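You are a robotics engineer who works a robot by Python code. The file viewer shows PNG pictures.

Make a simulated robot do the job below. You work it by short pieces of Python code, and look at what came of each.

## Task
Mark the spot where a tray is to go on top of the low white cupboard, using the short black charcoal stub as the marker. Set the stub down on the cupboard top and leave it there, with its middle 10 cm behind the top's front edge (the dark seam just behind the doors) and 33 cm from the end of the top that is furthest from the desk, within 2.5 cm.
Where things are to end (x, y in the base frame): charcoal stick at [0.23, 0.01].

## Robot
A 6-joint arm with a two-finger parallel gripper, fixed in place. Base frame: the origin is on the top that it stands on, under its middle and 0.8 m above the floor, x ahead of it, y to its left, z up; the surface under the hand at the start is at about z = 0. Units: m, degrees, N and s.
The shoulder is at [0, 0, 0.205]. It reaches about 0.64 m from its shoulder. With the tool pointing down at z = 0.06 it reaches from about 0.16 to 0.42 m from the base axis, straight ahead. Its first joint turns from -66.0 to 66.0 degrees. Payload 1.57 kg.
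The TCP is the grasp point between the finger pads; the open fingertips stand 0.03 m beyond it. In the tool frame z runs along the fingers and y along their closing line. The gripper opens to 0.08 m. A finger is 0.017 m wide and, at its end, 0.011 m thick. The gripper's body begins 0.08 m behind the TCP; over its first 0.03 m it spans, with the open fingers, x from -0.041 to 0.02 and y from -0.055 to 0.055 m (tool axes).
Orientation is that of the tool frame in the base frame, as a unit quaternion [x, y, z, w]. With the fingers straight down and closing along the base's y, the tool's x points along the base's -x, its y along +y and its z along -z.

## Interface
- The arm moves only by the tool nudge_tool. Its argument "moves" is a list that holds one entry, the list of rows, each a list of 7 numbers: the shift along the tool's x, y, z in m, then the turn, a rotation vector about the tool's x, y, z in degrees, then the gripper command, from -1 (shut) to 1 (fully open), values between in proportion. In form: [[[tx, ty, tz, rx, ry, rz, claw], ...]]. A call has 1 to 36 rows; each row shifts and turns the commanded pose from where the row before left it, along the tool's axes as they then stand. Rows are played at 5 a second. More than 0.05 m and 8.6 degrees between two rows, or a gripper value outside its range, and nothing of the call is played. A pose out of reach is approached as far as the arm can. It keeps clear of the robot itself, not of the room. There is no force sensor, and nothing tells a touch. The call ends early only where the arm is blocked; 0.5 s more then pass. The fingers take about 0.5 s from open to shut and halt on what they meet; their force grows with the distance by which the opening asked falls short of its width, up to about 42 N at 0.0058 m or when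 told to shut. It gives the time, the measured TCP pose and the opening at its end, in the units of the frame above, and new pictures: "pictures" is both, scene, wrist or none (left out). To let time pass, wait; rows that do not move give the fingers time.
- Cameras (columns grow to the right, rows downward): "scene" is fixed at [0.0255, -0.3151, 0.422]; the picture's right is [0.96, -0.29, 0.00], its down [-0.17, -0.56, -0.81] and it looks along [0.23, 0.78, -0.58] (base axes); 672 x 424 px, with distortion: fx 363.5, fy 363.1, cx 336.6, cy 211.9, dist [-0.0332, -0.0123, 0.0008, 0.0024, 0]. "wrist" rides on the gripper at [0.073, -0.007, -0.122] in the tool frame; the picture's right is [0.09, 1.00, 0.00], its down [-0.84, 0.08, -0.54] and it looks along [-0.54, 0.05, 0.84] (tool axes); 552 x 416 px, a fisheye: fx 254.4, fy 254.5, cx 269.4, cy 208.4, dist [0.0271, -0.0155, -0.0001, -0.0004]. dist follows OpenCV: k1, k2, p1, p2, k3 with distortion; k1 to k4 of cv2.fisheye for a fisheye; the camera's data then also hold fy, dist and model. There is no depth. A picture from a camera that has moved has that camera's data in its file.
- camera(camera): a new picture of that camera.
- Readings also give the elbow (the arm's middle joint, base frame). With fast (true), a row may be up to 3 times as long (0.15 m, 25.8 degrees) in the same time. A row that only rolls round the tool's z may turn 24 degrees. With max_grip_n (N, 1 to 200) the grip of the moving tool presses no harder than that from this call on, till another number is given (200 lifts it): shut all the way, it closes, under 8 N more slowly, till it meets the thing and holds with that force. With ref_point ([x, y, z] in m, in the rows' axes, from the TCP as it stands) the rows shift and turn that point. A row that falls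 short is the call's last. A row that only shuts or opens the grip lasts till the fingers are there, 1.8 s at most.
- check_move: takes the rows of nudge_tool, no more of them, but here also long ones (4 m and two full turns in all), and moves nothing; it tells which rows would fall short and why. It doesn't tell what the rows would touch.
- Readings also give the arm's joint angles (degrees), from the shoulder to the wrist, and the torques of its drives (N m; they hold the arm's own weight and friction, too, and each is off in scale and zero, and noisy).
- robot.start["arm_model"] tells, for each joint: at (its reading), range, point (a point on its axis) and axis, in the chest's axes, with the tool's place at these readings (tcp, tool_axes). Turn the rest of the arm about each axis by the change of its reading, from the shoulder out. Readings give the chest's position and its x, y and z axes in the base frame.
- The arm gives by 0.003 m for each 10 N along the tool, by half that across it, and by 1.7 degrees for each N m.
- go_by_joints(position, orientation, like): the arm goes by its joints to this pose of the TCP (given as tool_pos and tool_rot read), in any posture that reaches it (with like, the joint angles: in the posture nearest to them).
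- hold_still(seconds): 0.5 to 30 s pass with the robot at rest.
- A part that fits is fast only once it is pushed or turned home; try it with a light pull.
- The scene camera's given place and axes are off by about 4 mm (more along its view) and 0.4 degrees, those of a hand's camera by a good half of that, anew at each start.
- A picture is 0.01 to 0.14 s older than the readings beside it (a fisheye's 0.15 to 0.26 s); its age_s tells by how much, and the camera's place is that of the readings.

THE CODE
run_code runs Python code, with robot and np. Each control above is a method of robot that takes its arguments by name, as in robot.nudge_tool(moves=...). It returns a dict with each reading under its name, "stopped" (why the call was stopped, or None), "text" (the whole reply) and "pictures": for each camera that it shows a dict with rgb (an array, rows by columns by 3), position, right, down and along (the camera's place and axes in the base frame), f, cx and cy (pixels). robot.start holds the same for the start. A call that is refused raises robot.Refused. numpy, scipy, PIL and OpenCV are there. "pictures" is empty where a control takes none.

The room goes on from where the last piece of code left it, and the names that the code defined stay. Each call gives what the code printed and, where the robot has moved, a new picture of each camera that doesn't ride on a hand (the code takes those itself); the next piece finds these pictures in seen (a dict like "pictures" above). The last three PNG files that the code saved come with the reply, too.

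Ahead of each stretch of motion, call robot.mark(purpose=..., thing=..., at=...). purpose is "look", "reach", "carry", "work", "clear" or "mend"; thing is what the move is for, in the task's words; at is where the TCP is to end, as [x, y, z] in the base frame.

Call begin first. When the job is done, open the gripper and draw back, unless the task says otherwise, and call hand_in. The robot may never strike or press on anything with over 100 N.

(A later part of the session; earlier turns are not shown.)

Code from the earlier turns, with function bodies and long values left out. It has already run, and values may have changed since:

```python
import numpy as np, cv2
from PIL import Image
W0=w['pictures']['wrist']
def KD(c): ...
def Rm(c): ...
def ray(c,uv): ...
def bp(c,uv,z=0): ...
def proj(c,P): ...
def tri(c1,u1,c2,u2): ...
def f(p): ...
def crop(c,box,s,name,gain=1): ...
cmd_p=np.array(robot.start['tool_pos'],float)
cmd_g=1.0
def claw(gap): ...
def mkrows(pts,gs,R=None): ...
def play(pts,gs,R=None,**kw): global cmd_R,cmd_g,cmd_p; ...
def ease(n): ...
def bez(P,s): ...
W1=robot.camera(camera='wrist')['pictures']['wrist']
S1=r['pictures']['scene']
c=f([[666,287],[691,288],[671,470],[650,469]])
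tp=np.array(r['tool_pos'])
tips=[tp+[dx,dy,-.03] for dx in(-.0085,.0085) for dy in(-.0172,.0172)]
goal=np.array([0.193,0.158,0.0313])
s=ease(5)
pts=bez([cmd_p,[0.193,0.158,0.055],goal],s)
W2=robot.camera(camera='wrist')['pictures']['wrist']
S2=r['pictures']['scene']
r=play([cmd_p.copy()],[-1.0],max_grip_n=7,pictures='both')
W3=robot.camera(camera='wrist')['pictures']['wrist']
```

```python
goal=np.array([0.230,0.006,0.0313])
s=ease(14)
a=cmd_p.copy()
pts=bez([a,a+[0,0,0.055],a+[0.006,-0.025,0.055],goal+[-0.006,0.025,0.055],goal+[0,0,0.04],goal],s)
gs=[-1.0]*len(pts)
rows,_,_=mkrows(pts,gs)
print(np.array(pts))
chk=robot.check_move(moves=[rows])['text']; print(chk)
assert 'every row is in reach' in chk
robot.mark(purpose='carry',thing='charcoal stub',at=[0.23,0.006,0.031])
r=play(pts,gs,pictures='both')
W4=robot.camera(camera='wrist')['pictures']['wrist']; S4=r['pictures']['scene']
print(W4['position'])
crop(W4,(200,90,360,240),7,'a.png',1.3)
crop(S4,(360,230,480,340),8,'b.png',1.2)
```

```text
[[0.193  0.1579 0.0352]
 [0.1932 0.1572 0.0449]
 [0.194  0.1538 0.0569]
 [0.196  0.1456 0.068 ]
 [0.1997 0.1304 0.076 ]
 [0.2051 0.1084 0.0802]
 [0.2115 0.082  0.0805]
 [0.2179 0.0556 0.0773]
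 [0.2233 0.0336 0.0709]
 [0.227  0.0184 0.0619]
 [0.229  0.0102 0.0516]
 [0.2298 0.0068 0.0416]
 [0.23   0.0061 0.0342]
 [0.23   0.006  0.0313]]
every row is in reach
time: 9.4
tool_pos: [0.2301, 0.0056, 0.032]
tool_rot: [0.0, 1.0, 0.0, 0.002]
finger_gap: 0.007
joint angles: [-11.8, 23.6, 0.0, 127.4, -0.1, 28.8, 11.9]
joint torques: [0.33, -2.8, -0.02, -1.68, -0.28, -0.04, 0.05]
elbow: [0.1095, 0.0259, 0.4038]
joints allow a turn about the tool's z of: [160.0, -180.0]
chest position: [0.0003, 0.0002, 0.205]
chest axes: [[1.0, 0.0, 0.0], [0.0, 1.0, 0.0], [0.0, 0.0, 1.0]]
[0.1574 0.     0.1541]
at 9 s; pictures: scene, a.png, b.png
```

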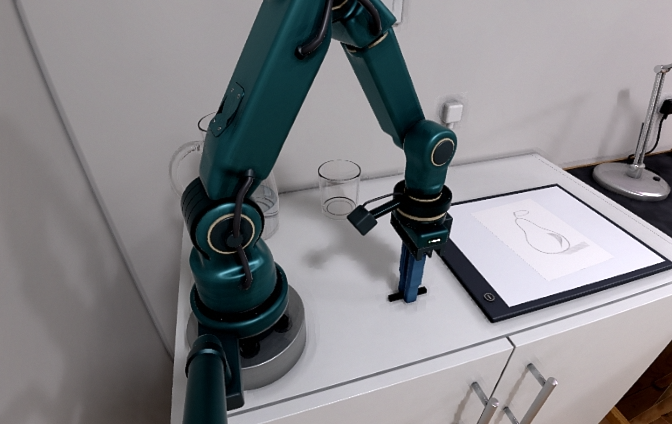

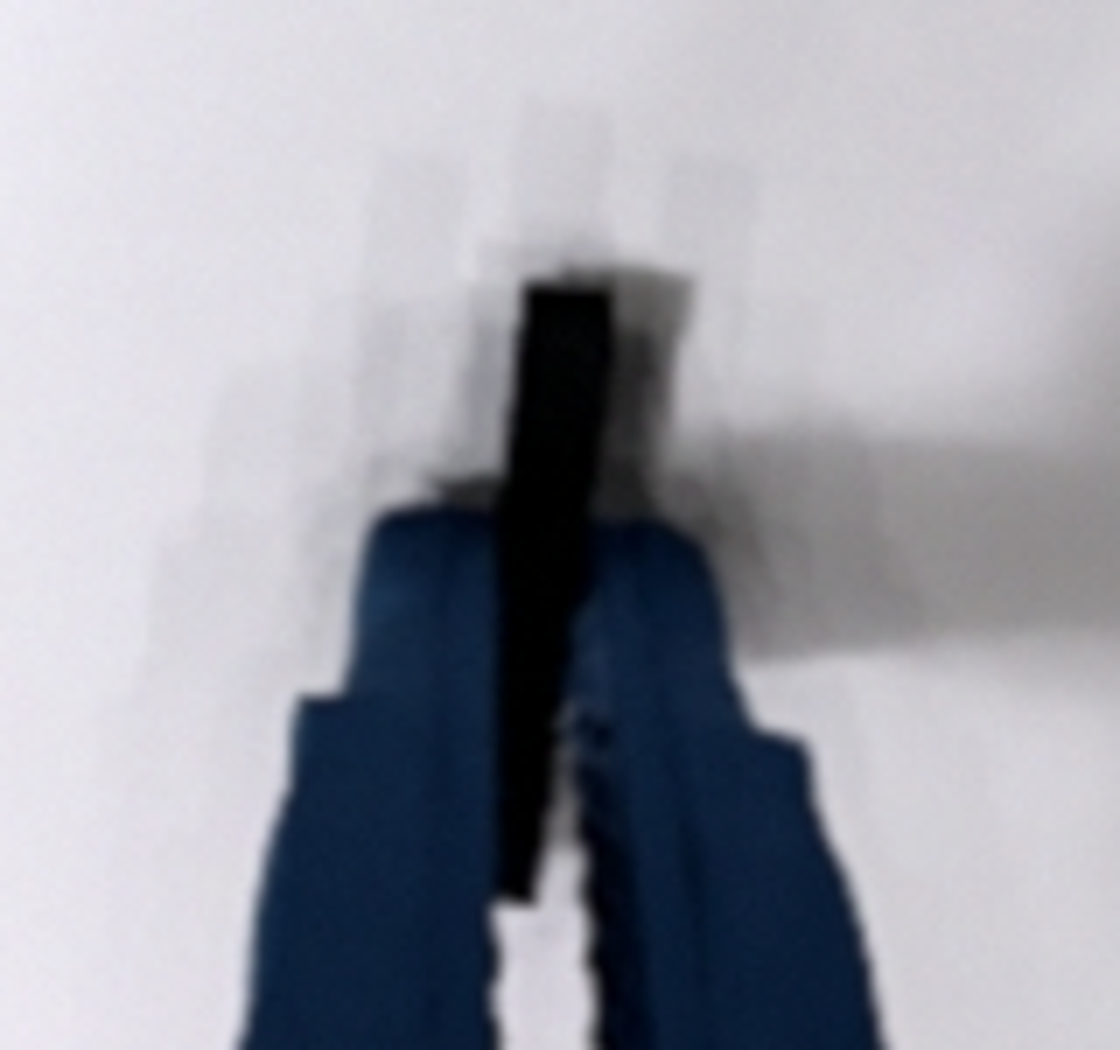

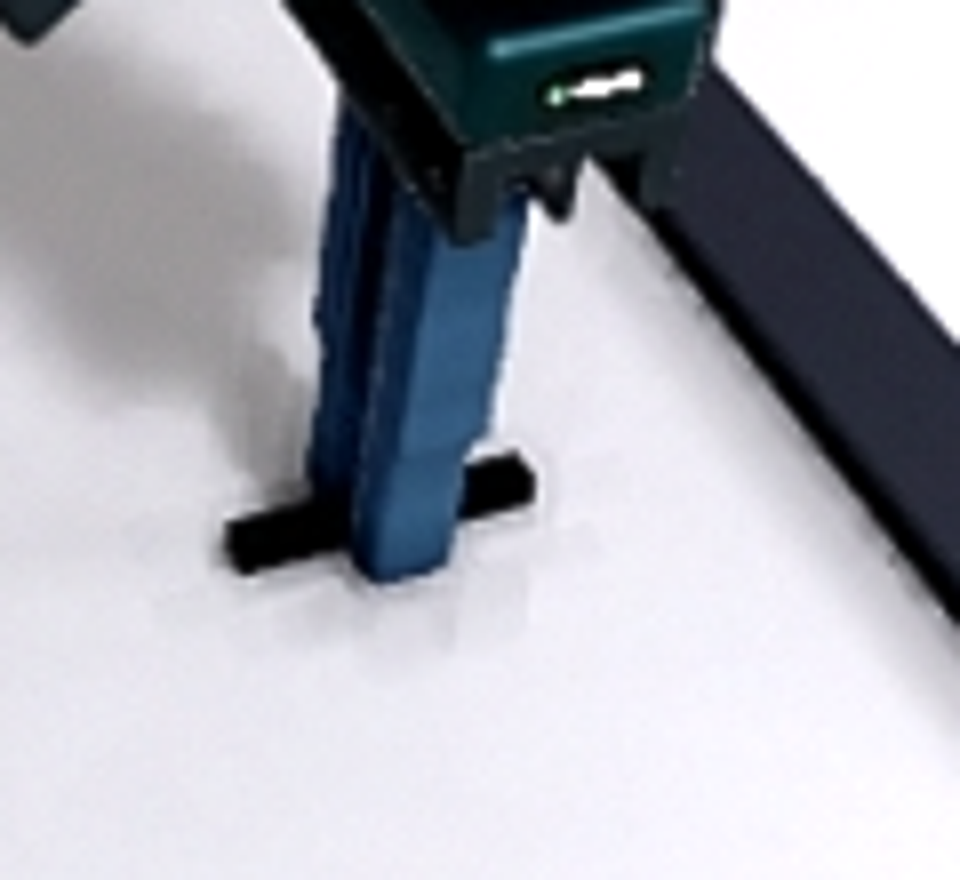

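```python
robot.mark(purpose='clear',thing='charcoal stub',at=[0.23,0.006,0.16])
a=cmd_p+np.array([0,0,-0.0008])
top=np.array([0.23,0.006,0.16])
s=ease(7)
pts=[a,a,a,a]+bez([a,top],s)
gs=[-1.0,claw(0.014),claw(0.024),claw(0.034)]+list(claw(0.034)+(1-claw(0.034))*np.minimum(1,np.arange(1,8)/6))
r=play(pts,gs,pictures='both')
W5=robot.camera(camera='wrist')['pictures']['wrist']; S5=robot.camera(camera='scene')['pictures']['scene']
Image.fromarray(S5['rgb']).resize((1680,1060),Image.LANCZOS).save('s5.png')
Image.fromarray(W5['rgb']).resize((1380,1040),Image.LANCZOS).save('w5.png')
```

```text
time: 12.1
tool_pos: [0.2297, 0.0076, 0.1613]
tool_rot: [0.0, 1.0, 0.001, -0.002]
finger_gap: 0.08
joint angles: [-11.7, 4.3, 0.0, 108.9, 0.2, 66.8, 11.6]
joint torques: [-0.06, -2.66, -0.01, -3.67, -0.39, 0.11, 0.04]
elbow: [0.0405, 0.0055, 0.4297]
joints allow a turn about the tool's z of: [160.0, -180.0]
chest position: [0.0003, 0.0002, 0.205]
chest axes: [[1.0, 0.0, 0.0], [0.0, 1.0, 0.0], [0.0, 0.0, 1.0]]
at 12 s; pictures: scene, s5.png, w5.png
```

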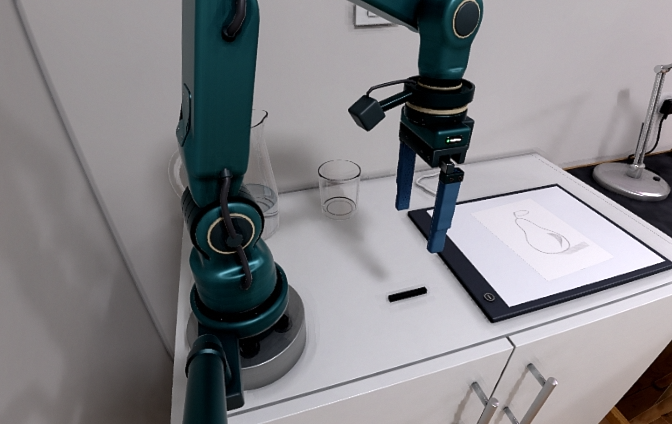

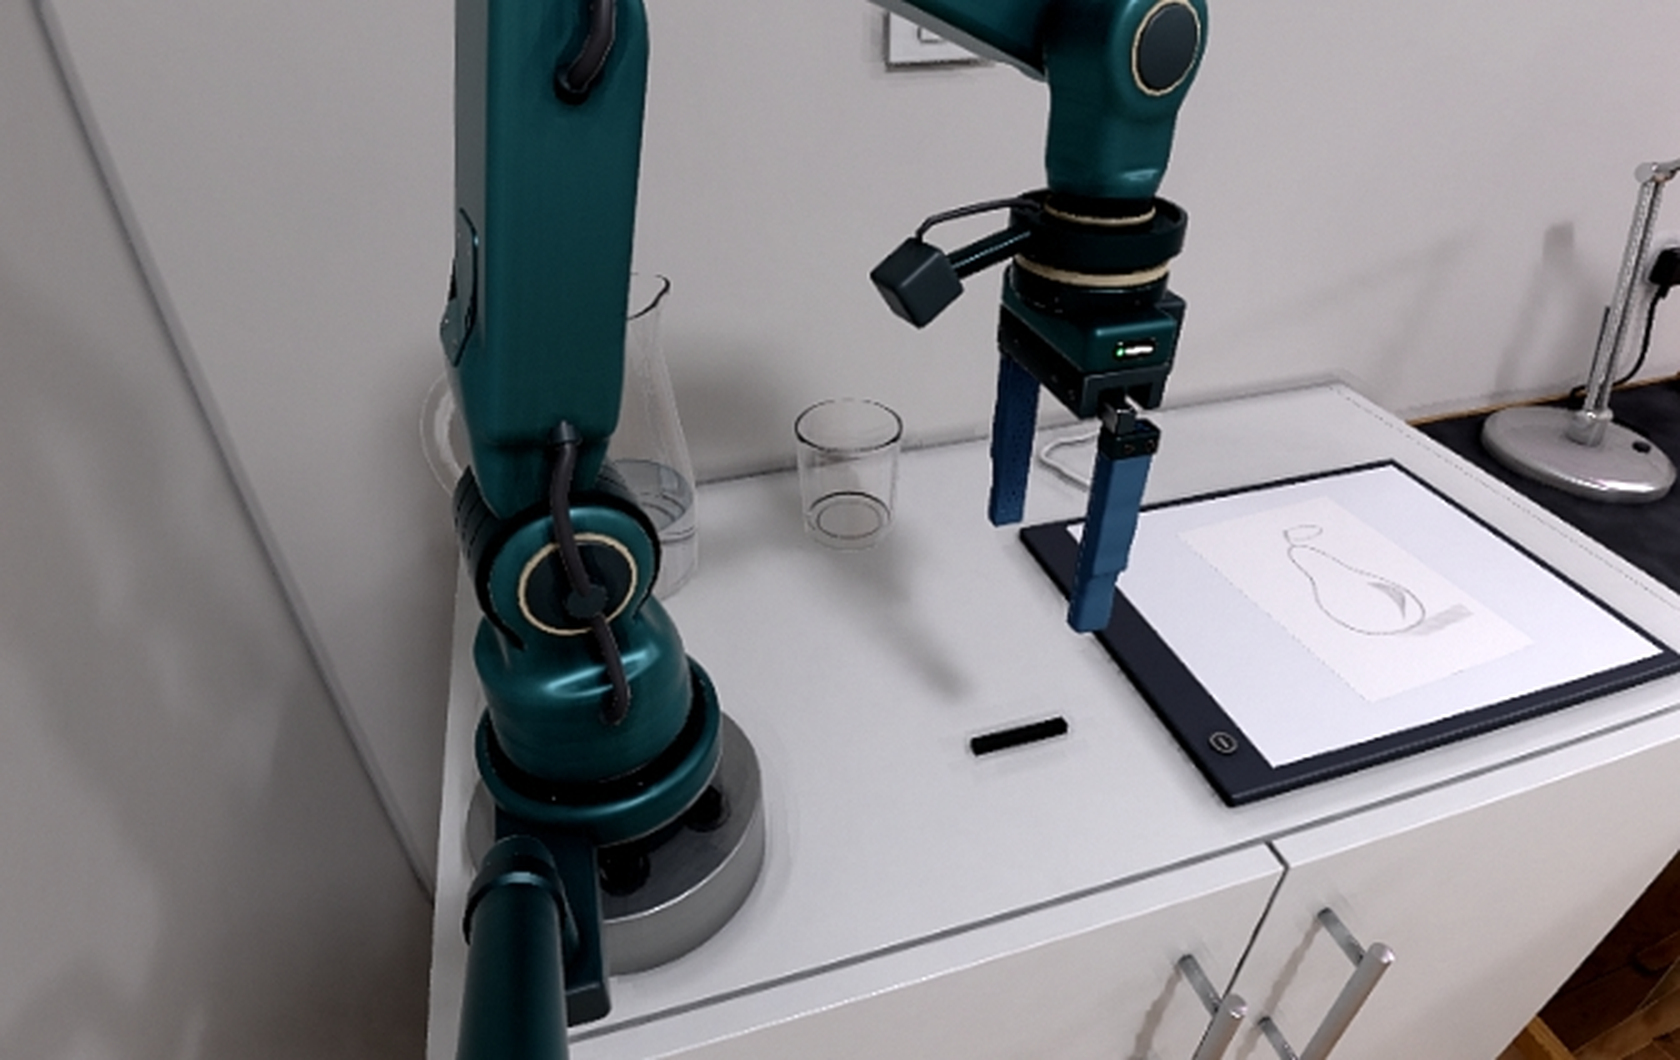

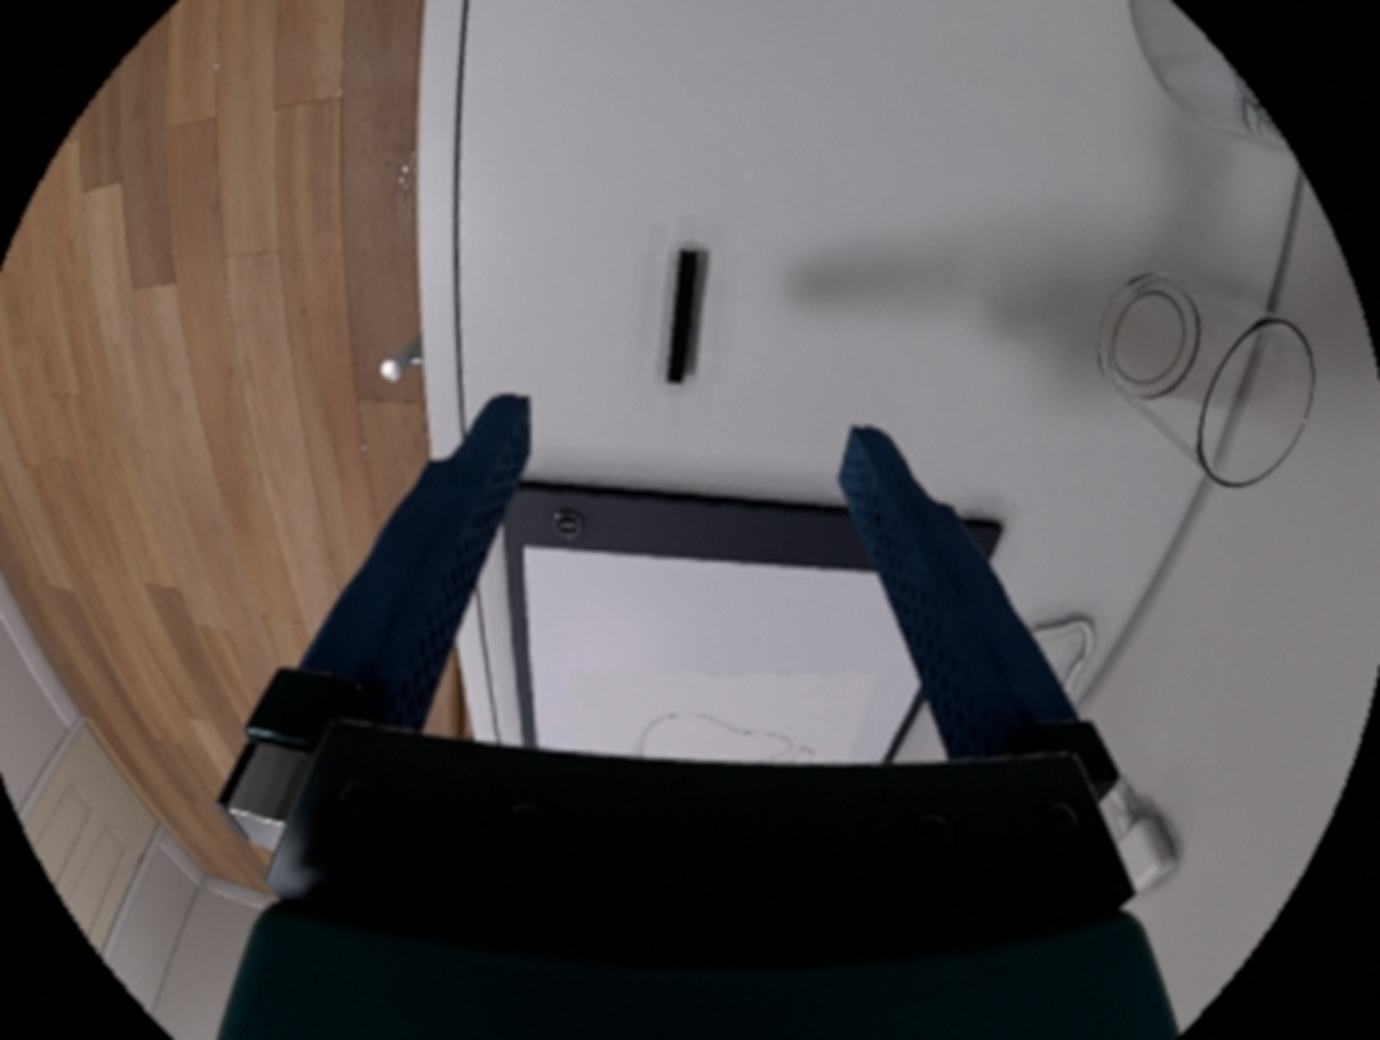

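```python
cs=bp(S5,f([[973,746],[1065,724]]),.0035).mean(0); cw=bp(W5,f([[689,251],[675,382]]),.0035).mean(0)
ss=bp(S5,f([[900,948],[1270,841]]))[:,1].mean(); sw=bp(W5,f([[457,200],[459,320]]))[:,1].mean()
e=bp(S5,f([[445,750],[433,920]]))[:,0].mean()
print('middle',cs,cw)
print('behind seam',cs[1]-ss,cw[1]-sw,'from end',cs[0]-e)
```

```text
middle [0.2339 0.0096 0.0035] [0.2289 0.0098 0.0035]
behind seam 0.10538636701275753 0.10383014883185233 from end 0.3340231305949388
at 12 s; pictures: none, as the robot has not moved
```

Request:
hand_in()

```text
Handed in.
```

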